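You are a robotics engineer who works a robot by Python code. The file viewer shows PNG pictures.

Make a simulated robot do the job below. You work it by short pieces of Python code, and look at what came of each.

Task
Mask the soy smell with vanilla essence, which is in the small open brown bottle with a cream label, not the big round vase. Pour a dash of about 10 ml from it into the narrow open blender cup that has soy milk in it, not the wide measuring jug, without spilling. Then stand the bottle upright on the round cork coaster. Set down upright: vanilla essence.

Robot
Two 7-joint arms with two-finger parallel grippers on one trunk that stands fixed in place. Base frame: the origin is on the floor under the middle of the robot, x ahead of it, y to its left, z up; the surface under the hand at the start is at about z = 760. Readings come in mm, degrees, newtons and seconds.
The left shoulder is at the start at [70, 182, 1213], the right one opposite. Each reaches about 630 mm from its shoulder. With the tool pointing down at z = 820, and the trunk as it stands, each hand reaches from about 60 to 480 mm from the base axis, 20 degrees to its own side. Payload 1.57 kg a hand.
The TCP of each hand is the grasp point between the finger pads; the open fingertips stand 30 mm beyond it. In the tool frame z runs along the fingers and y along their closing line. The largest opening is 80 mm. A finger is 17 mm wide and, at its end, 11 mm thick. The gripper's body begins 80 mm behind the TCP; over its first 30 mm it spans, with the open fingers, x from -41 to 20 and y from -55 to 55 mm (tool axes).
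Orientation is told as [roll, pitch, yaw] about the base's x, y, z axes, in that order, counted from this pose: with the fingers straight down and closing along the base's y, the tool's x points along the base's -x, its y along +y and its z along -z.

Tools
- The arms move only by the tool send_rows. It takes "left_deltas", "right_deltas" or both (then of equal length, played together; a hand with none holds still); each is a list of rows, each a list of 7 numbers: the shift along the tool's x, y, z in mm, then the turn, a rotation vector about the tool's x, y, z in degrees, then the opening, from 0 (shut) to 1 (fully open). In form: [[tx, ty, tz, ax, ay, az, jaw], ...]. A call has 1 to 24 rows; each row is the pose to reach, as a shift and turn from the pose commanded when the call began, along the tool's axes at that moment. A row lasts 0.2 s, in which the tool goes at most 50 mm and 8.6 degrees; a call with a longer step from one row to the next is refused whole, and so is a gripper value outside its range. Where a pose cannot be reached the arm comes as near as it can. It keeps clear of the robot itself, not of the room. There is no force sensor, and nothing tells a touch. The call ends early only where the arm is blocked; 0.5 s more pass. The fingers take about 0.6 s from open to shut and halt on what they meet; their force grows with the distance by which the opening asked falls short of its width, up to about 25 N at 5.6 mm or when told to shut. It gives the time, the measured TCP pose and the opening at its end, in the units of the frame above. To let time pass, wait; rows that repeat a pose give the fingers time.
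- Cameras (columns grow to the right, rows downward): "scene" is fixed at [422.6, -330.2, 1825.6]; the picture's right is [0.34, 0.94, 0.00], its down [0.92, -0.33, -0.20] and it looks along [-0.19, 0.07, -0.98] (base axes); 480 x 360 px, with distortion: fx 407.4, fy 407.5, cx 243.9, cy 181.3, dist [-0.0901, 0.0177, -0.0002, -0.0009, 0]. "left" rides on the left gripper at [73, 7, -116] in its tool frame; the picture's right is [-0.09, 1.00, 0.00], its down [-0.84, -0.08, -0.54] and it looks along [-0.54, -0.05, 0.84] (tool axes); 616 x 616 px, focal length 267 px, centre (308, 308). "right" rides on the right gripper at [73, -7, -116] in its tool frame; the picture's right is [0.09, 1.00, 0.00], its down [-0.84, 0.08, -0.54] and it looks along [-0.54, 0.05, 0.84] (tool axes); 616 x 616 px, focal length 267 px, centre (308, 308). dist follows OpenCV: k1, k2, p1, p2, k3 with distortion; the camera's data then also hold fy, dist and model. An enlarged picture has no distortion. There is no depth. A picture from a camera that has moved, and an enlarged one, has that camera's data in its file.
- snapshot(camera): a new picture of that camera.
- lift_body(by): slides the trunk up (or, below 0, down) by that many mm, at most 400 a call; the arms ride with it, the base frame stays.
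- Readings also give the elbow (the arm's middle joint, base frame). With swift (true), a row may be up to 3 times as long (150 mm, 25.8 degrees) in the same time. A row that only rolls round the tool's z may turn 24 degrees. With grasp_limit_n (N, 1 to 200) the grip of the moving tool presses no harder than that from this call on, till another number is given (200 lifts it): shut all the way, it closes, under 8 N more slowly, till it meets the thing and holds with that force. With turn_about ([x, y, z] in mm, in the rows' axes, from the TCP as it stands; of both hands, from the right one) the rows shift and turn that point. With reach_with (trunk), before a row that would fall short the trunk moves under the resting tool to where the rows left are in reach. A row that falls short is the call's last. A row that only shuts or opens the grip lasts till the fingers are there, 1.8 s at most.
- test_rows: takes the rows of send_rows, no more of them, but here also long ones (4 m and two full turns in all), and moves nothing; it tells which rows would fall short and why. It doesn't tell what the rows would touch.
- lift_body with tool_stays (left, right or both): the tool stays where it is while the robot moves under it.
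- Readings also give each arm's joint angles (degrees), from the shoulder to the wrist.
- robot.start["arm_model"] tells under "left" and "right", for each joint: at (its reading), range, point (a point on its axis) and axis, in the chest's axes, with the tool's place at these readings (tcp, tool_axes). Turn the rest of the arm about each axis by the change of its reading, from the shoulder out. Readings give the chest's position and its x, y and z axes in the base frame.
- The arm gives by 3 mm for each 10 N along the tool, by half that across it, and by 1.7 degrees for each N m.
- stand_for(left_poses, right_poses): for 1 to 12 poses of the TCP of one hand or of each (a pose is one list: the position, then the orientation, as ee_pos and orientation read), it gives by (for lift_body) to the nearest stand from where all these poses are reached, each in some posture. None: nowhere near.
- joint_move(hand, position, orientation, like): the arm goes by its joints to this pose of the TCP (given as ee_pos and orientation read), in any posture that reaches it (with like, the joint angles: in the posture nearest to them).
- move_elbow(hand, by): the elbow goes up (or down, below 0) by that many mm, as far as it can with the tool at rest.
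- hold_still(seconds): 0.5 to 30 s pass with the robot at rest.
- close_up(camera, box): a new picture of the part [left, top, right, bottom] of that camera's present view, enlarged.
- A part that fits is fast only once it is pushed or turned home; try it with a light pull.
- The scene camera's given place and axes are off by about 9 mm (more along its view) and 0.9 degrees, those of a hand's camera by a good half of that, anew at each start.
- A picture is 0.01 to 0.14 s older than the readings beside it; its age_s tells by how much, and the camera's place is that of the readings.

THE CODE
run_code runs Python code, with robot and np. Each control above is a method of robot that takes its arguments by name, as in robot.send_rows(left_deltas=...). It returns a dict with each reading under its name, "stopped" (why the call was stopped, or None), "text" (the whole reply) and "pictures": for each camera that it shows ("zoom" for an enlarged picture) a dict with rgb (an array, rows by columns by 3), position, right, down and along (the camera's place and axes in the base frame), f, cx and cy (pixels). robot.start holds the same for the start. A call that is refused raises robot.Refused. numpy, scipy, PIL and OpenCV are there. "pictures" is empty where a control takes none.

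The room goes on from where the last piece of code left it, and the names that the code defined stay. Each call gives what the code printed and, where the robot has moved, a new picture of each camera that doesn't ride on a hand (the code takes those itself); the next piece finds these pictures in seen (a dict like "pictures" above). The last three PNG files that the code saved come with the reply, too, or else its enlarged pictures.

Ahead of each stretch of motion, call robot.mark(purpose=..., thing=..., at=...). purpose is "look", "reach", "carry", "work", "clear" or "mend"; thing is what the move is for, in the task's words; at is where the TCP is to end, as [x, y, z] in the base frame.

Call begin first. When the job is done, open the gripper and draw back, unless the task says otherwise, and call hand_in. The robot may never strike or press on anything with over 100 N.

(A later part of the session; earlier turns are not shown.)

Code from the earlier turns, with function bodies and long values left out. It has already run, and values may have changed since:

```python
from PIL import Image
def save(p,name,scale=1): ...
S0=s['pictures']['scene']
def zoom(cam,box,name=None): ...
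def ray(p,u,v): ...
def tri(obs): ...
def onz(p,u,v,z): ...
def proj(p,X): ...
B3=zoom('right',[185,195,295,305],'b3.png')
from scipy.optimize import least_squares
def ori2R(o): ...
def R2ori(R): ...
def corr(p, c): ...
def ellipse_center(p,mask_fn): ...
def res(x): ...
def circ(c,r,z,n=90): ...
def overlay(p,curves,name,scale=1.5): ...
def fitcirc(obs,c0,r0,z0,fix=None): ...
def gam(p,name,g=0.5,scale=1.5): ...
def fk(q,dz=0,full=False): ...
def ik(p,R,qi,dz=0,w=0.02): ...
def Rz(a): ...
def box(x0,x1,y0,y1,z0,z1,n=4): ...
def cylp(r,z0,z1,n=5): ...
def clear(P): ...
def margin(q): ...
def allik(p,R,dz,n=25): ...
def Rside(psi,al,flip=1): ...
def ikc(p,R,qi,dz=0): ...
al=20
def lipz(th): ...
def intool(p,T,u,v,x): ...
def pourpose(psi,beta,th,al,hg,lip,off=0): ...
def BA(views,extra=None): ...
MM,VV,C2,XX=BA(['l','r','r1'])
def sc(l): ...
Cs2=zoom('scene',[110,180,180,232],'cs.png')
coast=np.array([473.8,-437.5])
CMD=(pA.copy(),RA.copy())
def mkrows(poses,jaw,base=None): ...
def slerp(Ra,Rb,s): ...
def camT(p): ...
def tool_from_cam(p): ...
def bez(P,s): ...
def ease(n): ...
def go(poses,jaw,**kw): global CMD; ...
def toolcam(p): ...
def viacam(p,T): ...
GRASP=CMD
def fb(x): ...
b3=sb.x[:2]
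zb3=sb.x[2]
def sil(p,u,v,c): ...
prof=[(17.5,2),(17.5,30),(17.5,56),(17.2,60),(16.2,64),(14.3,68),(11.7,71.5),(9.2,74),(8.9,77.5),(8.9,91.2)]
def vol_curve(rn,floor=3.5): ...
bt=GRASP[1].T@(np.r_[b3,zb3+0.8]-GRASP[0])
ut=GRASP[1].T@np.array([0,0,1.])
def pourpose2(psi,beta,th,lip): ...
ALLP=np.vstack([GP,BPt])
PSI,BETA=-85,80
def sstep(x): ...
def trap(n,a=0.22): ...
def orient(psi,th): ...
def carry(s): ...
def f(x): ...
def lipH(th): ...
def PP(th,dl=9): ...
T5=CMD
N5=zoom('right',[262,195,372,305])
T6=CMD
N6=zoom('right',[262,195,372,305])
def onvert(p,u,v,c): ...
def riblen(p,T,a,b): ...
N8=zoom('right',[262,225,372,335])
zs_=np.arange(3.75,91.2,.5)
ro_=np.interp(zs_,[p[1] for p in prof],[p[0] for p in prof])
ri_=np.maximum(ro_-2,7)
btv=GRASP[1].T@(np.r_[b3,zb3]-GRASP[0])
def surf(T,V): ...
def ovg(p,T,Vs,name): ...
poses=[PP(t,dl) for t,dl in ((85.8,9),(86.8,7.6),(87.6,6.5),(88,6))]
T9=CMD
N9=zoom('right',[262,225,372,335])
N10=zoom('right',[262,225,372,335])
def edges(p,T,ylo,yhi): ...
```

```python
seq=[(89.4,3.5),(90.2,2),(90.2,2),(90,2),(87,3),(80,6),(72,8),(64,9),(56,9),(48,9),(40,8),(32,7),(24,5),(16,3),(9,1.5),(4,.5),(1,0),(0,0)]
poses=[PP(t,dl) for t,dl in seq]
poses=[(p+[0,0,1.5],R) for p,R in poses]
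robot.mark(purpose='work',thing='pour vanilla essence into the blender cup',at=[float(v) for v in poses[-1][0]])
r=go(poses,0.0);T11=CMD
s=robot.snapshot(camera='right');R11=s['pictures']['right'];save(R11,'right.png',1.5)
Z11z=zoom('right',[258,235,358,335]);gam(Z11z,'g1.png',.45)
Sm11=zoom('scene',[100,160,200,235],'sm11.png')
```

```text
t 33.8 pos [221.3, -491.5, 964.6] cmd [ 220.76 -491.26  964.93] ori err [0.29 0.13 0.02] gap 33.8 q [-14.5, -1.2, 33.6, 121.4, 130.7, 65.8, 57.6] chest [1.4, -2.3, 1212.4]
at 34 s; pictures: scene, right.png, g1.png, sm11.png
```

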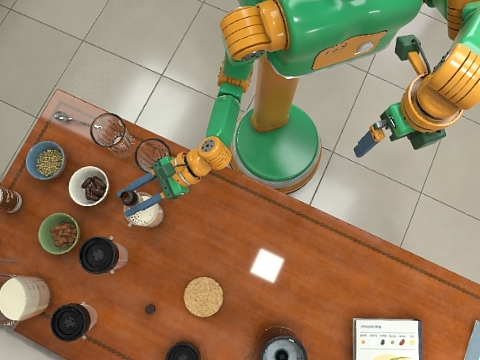

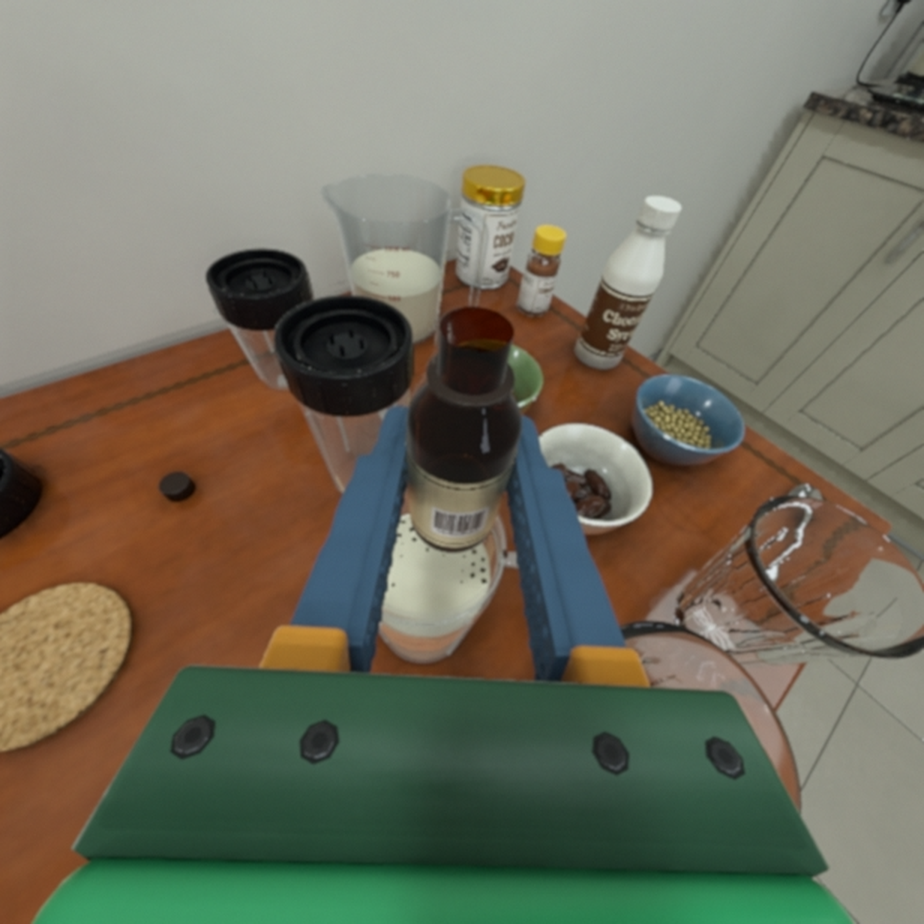

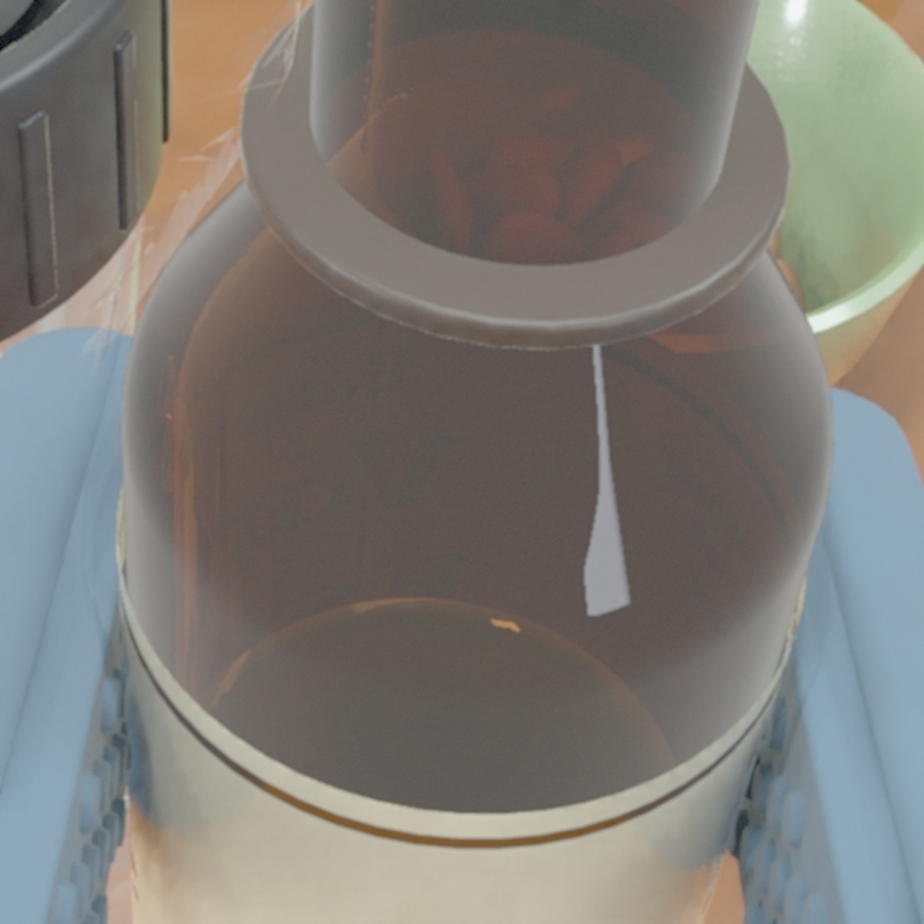

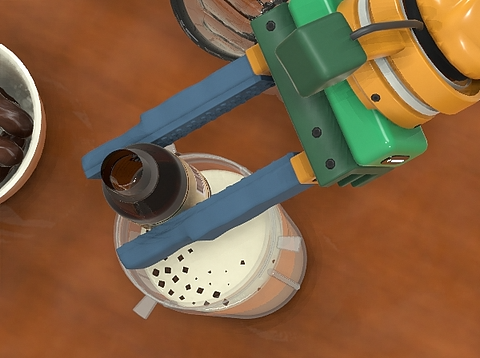

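```python
Z12z=zoom('right',[258,235,358,335])
q=viacam(Z12z,GRASP);q['rgb']=(np.clip(q['rgb']/255.,0,1)**.45*255)
lv2=fitcirc([(viacam(Z11z,GRASP),sc([(410,597),(330,610),(250,650),(215,697),(520,618),(600,663),(655,725),(674,762)]))],b3,15.5,785,fix=b3);print(lv2[0][2],lv2[0][3]-zb3,lv2[1])
for hh in (38,26,25,24): print(hh,round(np.pi*15.55**2*(38-hh)/1000,1),proj(q,circ(b3,15.55,zb3+hh,360))[:,1].min()*1.5)
overlay(q,[circ(b3,15.55,zb3+h_,120) for h_ in (38,24.8)],'g1.png')
K12=zoom('right',[0,370,140,510],'k12.png');cK=viacam(K12,T11)
overlay(cK,[circ(coast,49.7,764,120)],'k12.png')
```

```text
15.008430796251531 26.399839443390874 [ 0.1  0.   0.1 -0.4 -0.1 -0.   0.1  0.3]
38 0.0 469.5654243545202
26 9.1 594.8986247777405
25 9.9 604.6542009033019
24 10.6 614.3112883929622
at 34 s; pictures: g1.png, k12.png
```

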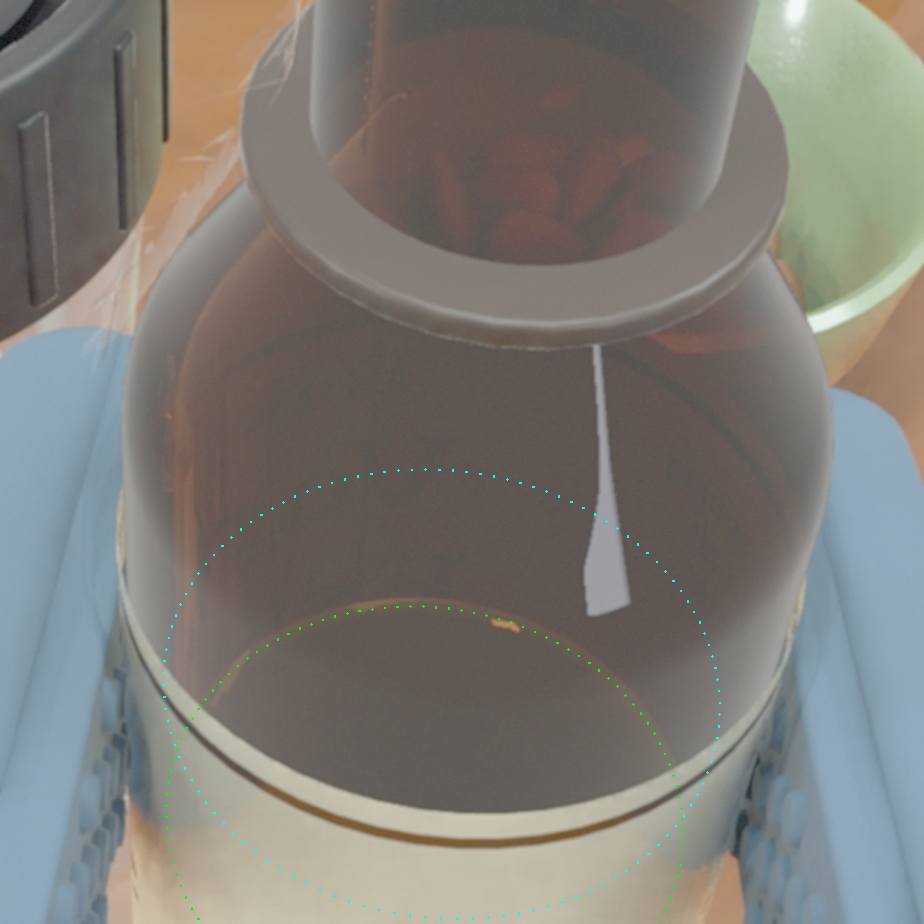

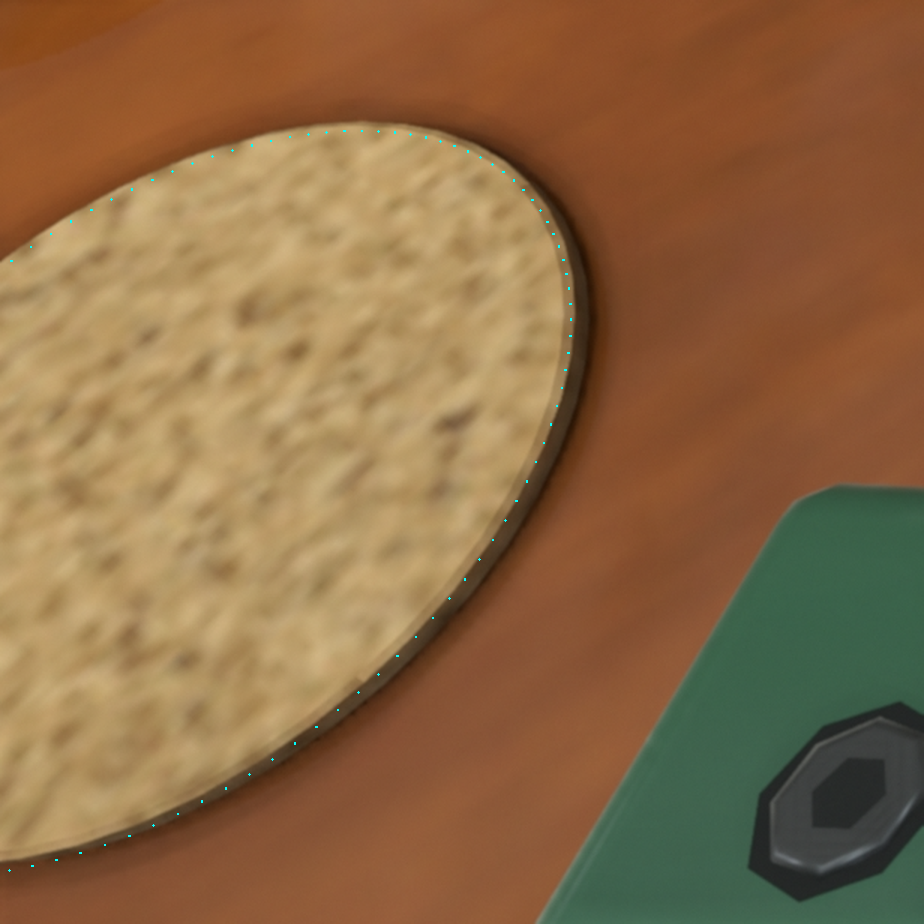

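```python
ck=fitcirc([(cK,sc([(360,122),(500,165),(575,310),(530,475),(400,648),(200,797),(10,858),(150,175),(20,250)]))],coast,49.7,764,fix=None)[0]
def f(x): return [np.linalg.norm(onz(cK,u,v,x[2])[:2]-x[:2])-49.7 for u,v in sc([(360,122),(500,165),(575,310),(530,475),(400,648),(200,797),(10,858),(150,175),(20,250)])]
ck=least_squares(f,[473,-437,764]).x;print('coaster',ck)
lo=onvert(cK,589/1.5,350/1.5,onz(cK,573/1.5,345/1.5,ck[2])[:2]);print('foot',lo)
PSC=-35;Rc=Rside(PSC,al);coast=np.array([473.5,-437.5])
pc=np.r_[coast,0]-Rc@bt;pc[2]=GRASP[0][2]+4
pH=pc+[0,0,80]
poses=[(bez([CMD[0],CMD[0]+[110,20,8],pH+[-45,-5,60],pH],s),Rside(PSI+(PSC-PSI)*s,al)) for s in trap(13,.3)]
for p,R in poses: print(np.round(p),min(clear(p+ALLP@R.T).values()))
t=robot.test_rows(right_deltas=mkrows(poses,0.0));print(t['text']);assert 'every row' in t['text']
robot.mark(purpose='carry',thing='vanilla essence bottle, to the cork coaster',at=[float(v) for v in pc])
r=go(poses,0.0)
r=robot.lift_body(by=-70);print(r['text'])
CMD=(CMD[0]+[0,0,-70],CMD[1]);T13=CMD;rd13=r
s=robot.snapshot(camera='right');R13=s['pictures']['right'];save(R13,'right.png',1.5)
L13=zoom('left',[95,215,205,325],'l13.png')
```

```text
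coaster [ 473.87 -438.63  764.2 ]
foot [ 428.86 -460.43  760.17]
[ 225. -490.  965.] 25
[ 239. -488.  966.] 25
[ 262. -483.  966.] 26
[ 292. -476.  965.] 26
[ 324. -469.  960.] 45
[ 355. -461.  954.] 67
[ 383. -453.  944.] 89
[ 408. -447.  933.] 96
[ 431. -441.  919.] 101
[ 449. -437.  904.] 103
[ 460. -435.  893.] 92
[ 467. -434.  885.] 85
[ 469. -434.  883.] 82
every row is in reach
t 37.7 pos [469.0, -431.4, 882.5] cmd [ 468.5  -434.18  882.71] ori err [ 0.11  0.04 -0.11] gap 33.8 q [8.2, 17.4, 12.5, 68.0, 139.5, 19.7, 60.2] chest [4.0, -2.5, 1213.8]
clock: 39.1
left_ee_pos: [327.9, -41.2, 1175.2]
left_orientation: [0.0, 0.1, 0.2]
left_finger_gap: 79.9
left_joint angles: [134.5, -15.8, -92.9, 33.9, 128.9, -115.5, 57.9]
left_elbow: [214.8, 100.2, 1287.7]
right_ee_pos: [468.7, -433.8, 813.5]
right_orientation: [-0.1, 69.9, 144.8]
right_finger_gap: 33.8
right_joint angles: [8.1, 17.9, 11.8, 68.1, 139.2, 20.0, 61.2]
right_elbow: [120.6, -252.2, 942.2]
trunk travel left (down, up): [-780.0, 160.0]
chest position: [1.9, -3.0, 1142.7]
chest axes: [[1.0, 0.0, -0.0023], [0.0, 1.0, 0.0021], [0.0023, -0.0021, 1.0]]
at 39 s; pictures: scene, right.png, l13.png
```

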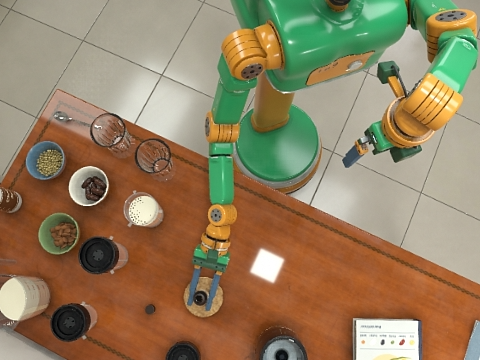

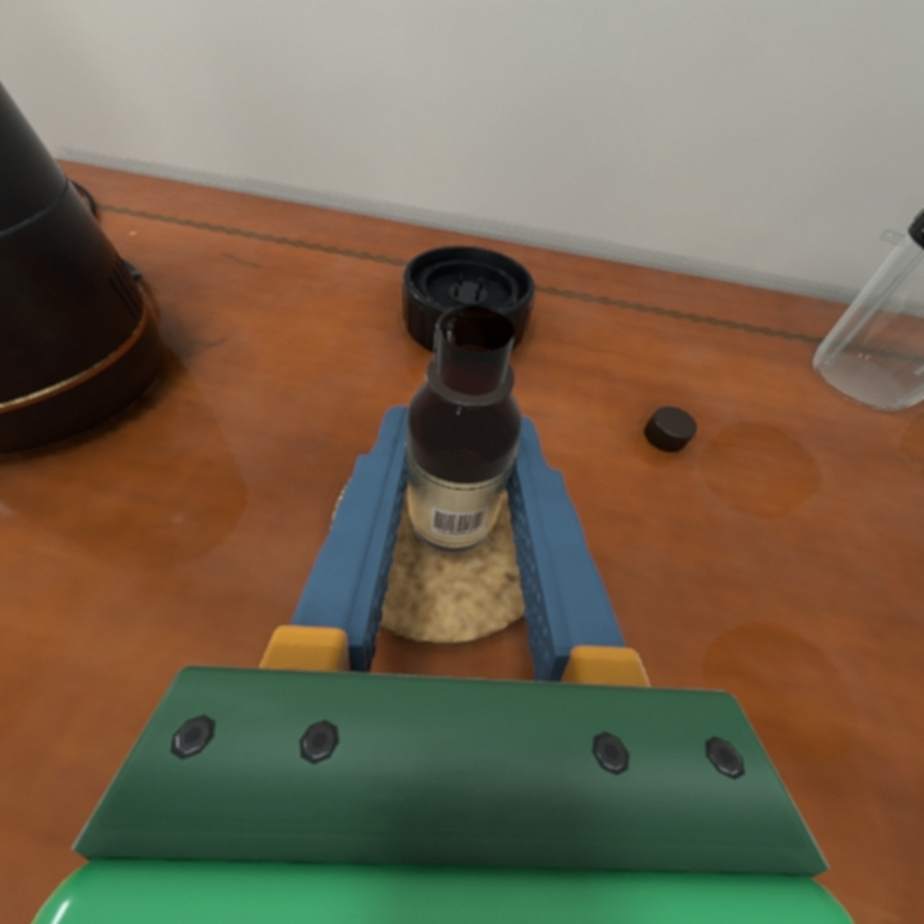

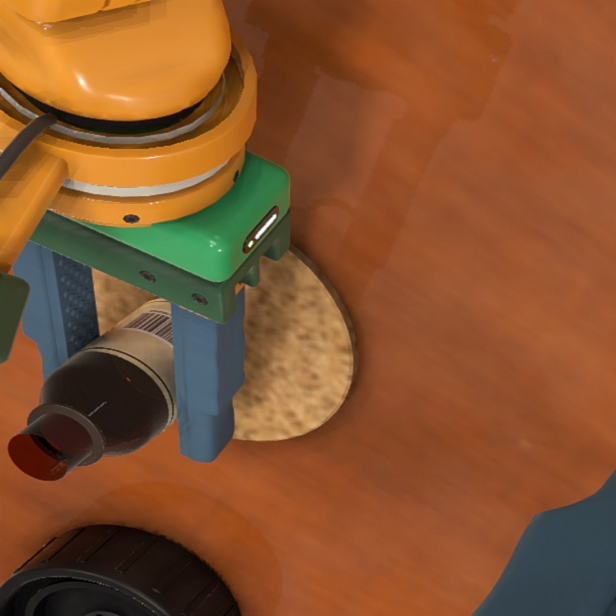

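```python
A13=zoom('right',[218,260,398,440])
pS=CMD[0]+[0,0,-11]
poses=[(CMD[0]+(pS-CMD[0])*s,CMD[1]) for s in (.35,.7,.92,1)]
robot.mark(purpose='carry',thing='vanilla essence bottle, onto the cork coaster',at=[float(v) for v in pS])
r=go(poses,0.0);T14=CMD
A14=zoom('right',[218,260,398,440])
Image.fromarray(np.hstack([A13['rgb'],A14['rgb']]).astype(np.uint8)).save('a14.png')
S14=zoom('scene',[163,267,243,327],'s14.png')
```

```text
t 40.3 pos [468.3, -434.0, 803.5] cmd [ 468.5  -434.18  801.71] ori err [-0.   -0.12 -0.11] gap 33.8 q [10.3, 15.3, 15.6, 62.9, 132.1, 15.3, 63.8] chest [0.8, -1.3, 1144.1]
at 40 s; pictures: scene, a14.png, s14.png
```

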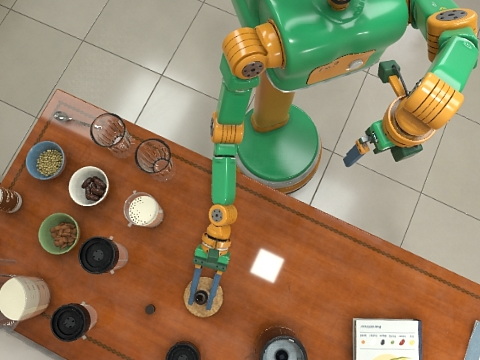

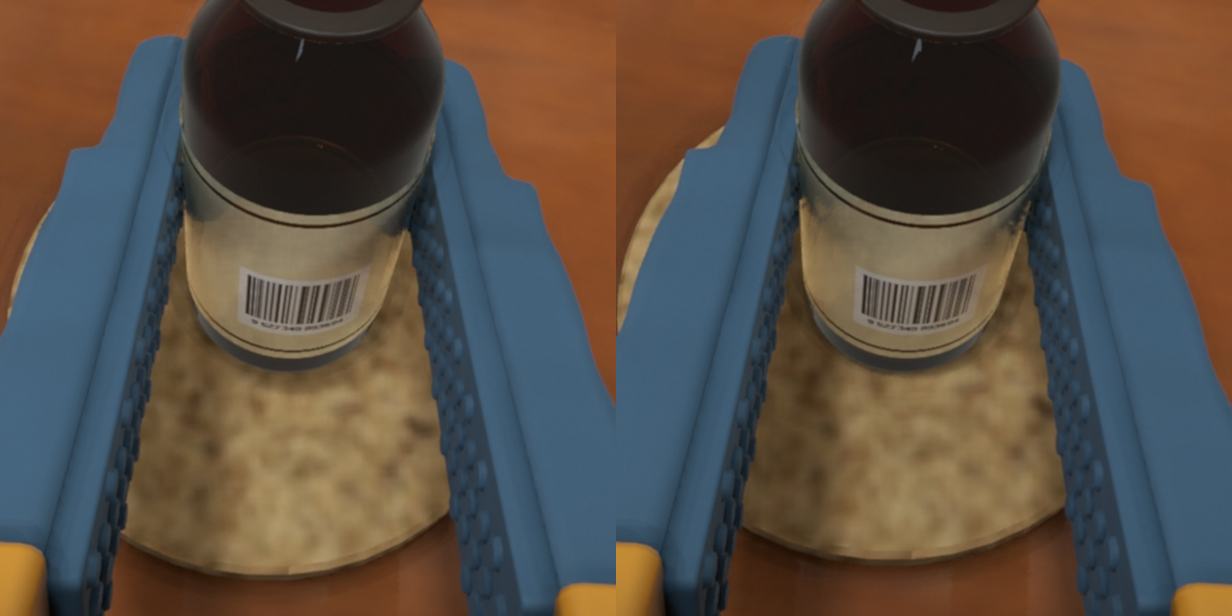

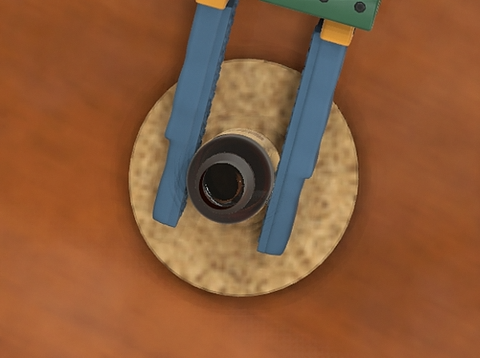

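```python
save(A14,'a14.png',1.5)
W14=zoom('right',[195,280,255,380],'w14.png')
c14=viacam(A14,T14)
P14=[(745-616,525),(820-616,551),(890-616,558),(980-616,549),(1060-616,511),(621-616,268),(650-616,204),(700-616,142),(720-616,127)]
def f(x): return [np.linalg.norm(onz(c14,u,v,x[2])[:2]-x[:2])-49.7 for u,v in P14]
s_=least_squares(f,[473,-437,764]);print('coaster',s_.x,np.round(s_.fun,1),'base',T14[0]+T14[1]@btv)
print('spot',tri([(c14,1042-616,407),(cK,455/1.5,421/1.5)]),tri([(c14,1042-616,407),(corr(B3,C2['r']),414,244)]))
```

```text
coaster [ 476.39 -437.91  760.51] [ 0.4 -0.1 -0.5  0.   0.1  0.2 -0.4  0.1  0.1] base [ 473.5  -437.5   761.28]
spot (array([ 442.76, -447.84,  758.58]), [0.6, 0.6]) (array([ 442.36, -447.55,  757.39]), [0.3, 0.3])
at 40 s; pictures: a14.png, w14.png
```

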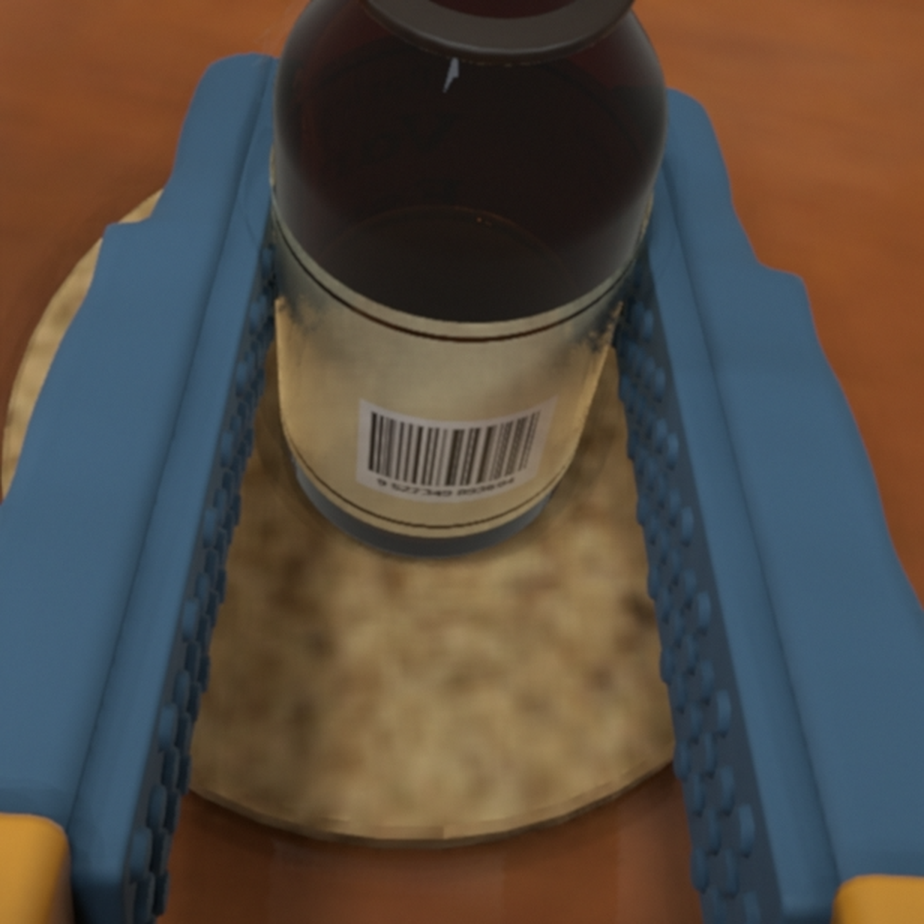

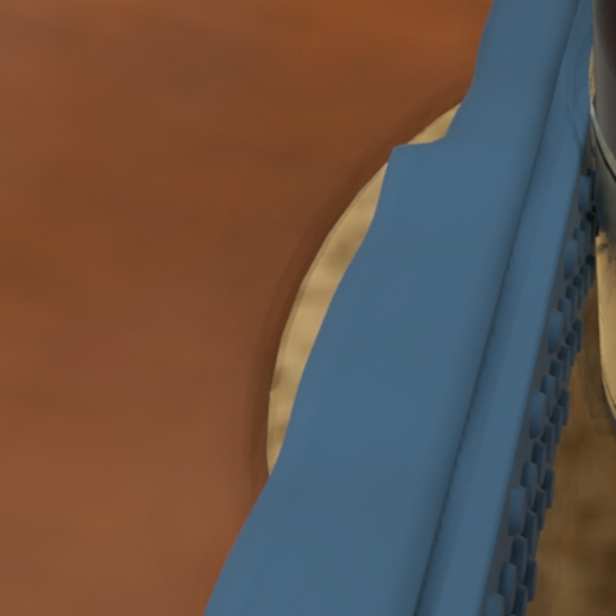

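```python
pS=CMD[0]+[0,0,-1.5];Rc=CMD[1]
robot.mark(purpose='carry',thing='vanilla essence bottle, onto the cork coaster',at=[float(v) for v in pS])
r=go([(pS,Rc)],0.0)
pB=pS-Rc[:,2]*95+[0,0,65]
back=[(bez([pS,pS-Rc[:,2]*65,pB],s),Rc) for s in ease(7)]
t=robot.test_rows(right_deltas=mkrows(back,1.0));print(t['text']);assert 'every row' in t['text']
robot.mark(purpose='clear',thing='vanilla essence bottle',at=[float(v) for v in pB])
r=go([(pS,Rc)]*2+back,[0.6,1.0]+[1.0]*7)
s=robot.snapshot(camera='right');R15=s['pictures']['right'];save(R15,'right.png',1.5);T15=CMD
S15=zoom('scene',[163,267,243,327],'s15.png')
Sm15=zoom('scene',[100,170,190,240],'sm15.png')
```

```text
t 40.7 pos [468.3, -433.9, 803.5] cmd [ 468.5  -434.18  800.21] ori err [-0.17 -0.25 -0.1 ] gap 33.8 q [10.6, 15.1, 16.0, 62.4, 131.4, 14.9, 64.0] chest [0.5, -0.7, 1143.9]
every row is in reach
t 43.4 pos [395.0, -381.6, 900.5] cmd [ 395.37 -382.98  897.7 ] ori err [ 0.06 -0.04 -0.11] gap 80.1 q [-17.0, 21.0, 10.4, 119.6, 156.1, 49.8, 49.7] chest [1.8, -0.9, 1143.5]
at 43 s; pictures: scene, right.png, s15.png, sm15.png
```

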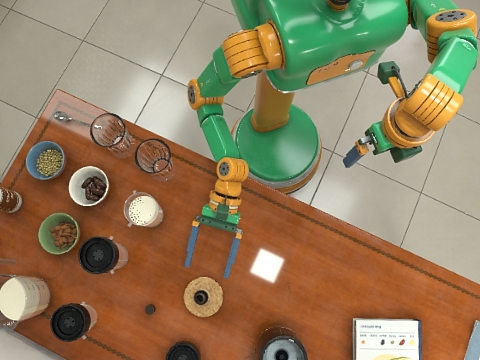

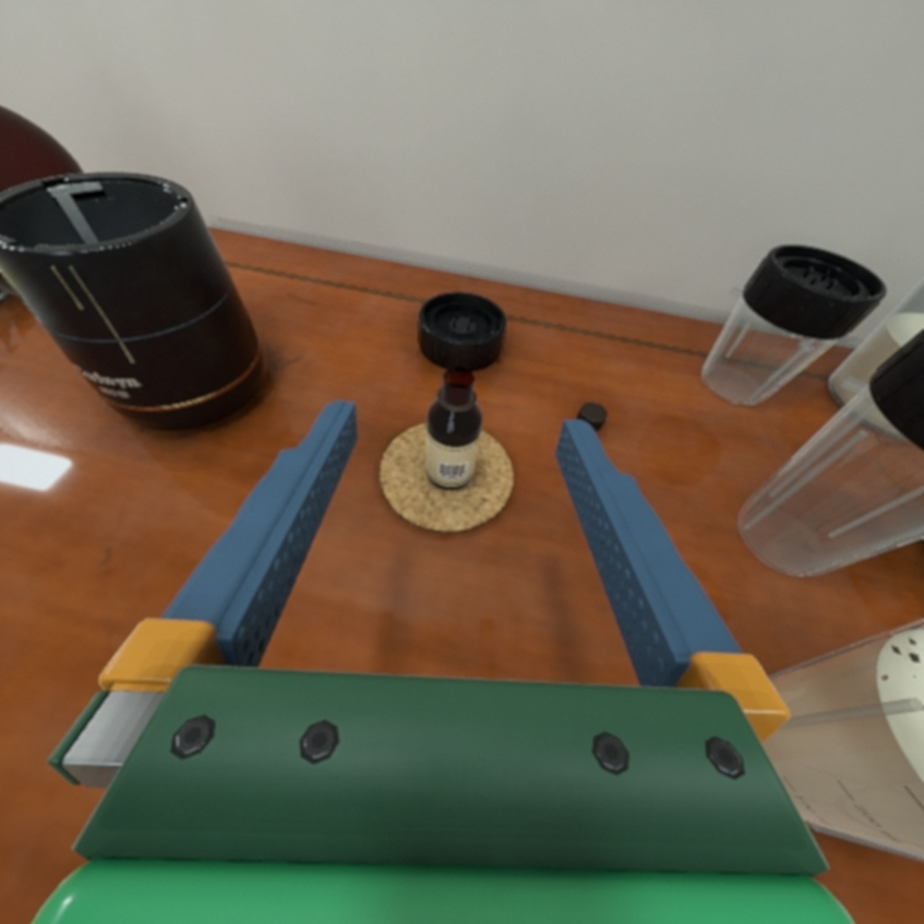

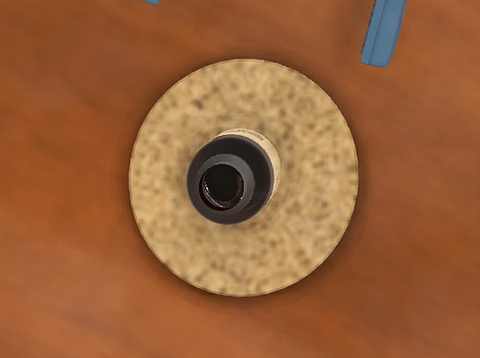

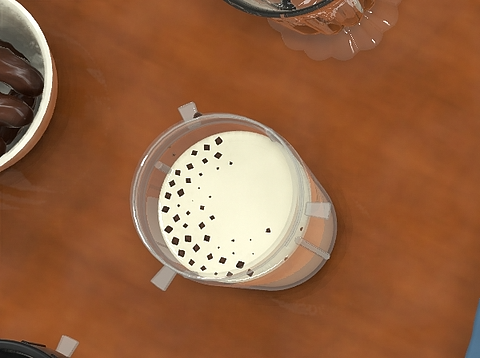

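```python
E=zoom('scene',[110,180,180,232])
Image.fromarray(np.hstack([Cs2['rgb'],E['rgb']]).astype(np.uint8)).resize((1440,537),Image.LANCZOS).save('e1.png')
E2=zoom('left',[0,100,110,210],'e2.png')
S=robot.snapshot(camera='scene')['pictures']['scene']
Image.fromarray(np.hstack([S0['rgb'],S['rgb']]).astype(np.uint8)).resize((1536,576),Image.LANCZOS).save('e3.png')
```

```text
at 43 s; pictures: e1.png, e2.png, e3.png
```

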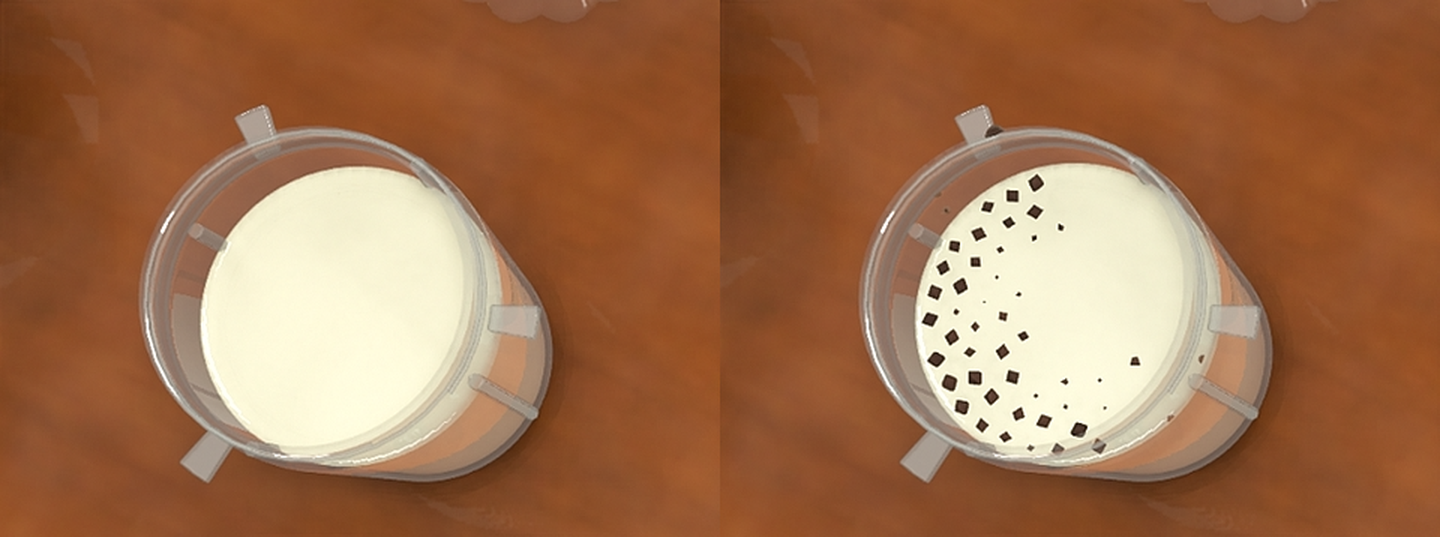

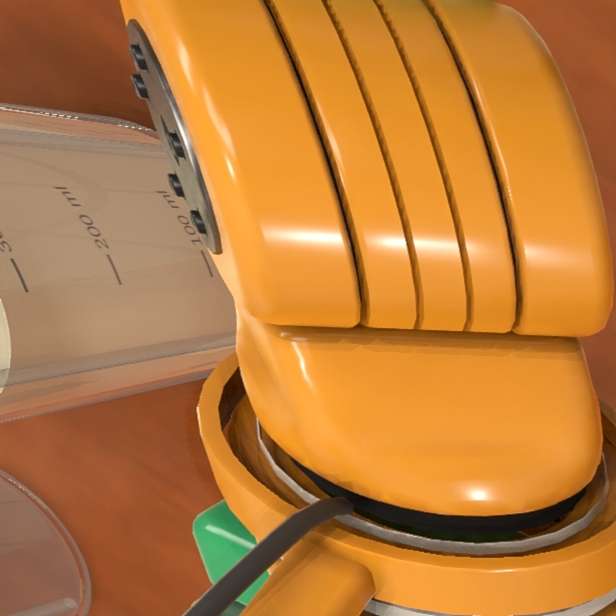

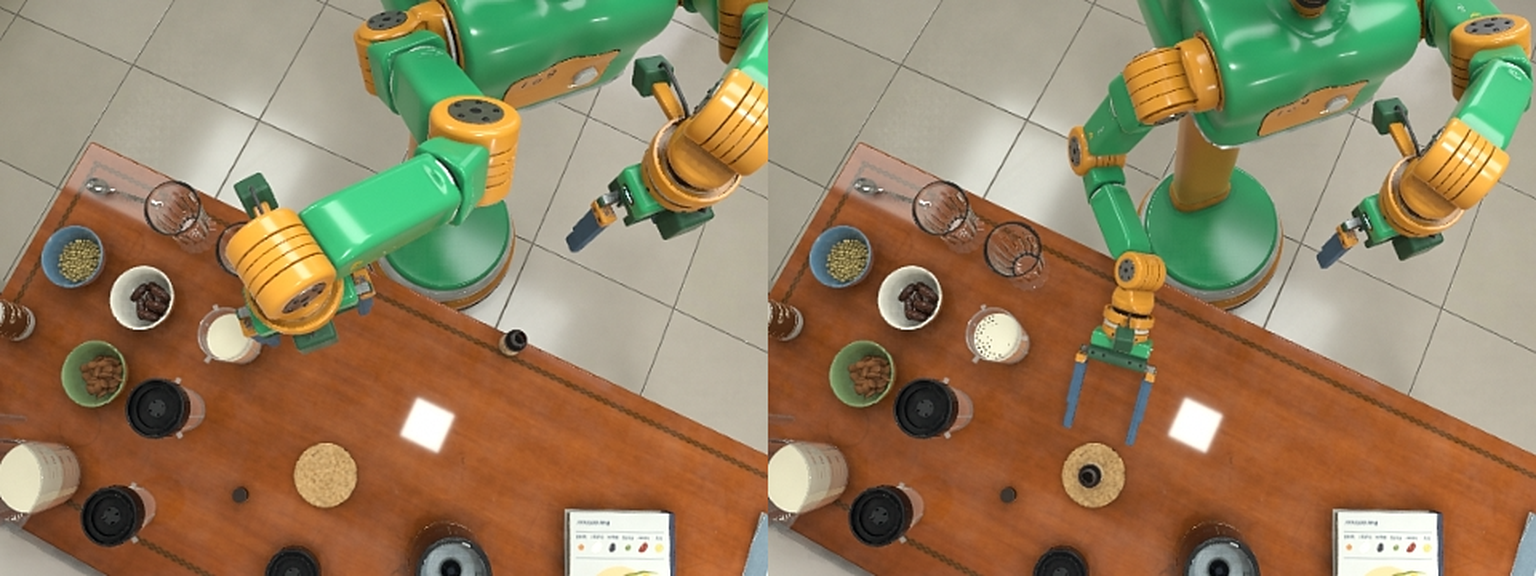

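Request:
hand_in()

```text
Handed in.
```

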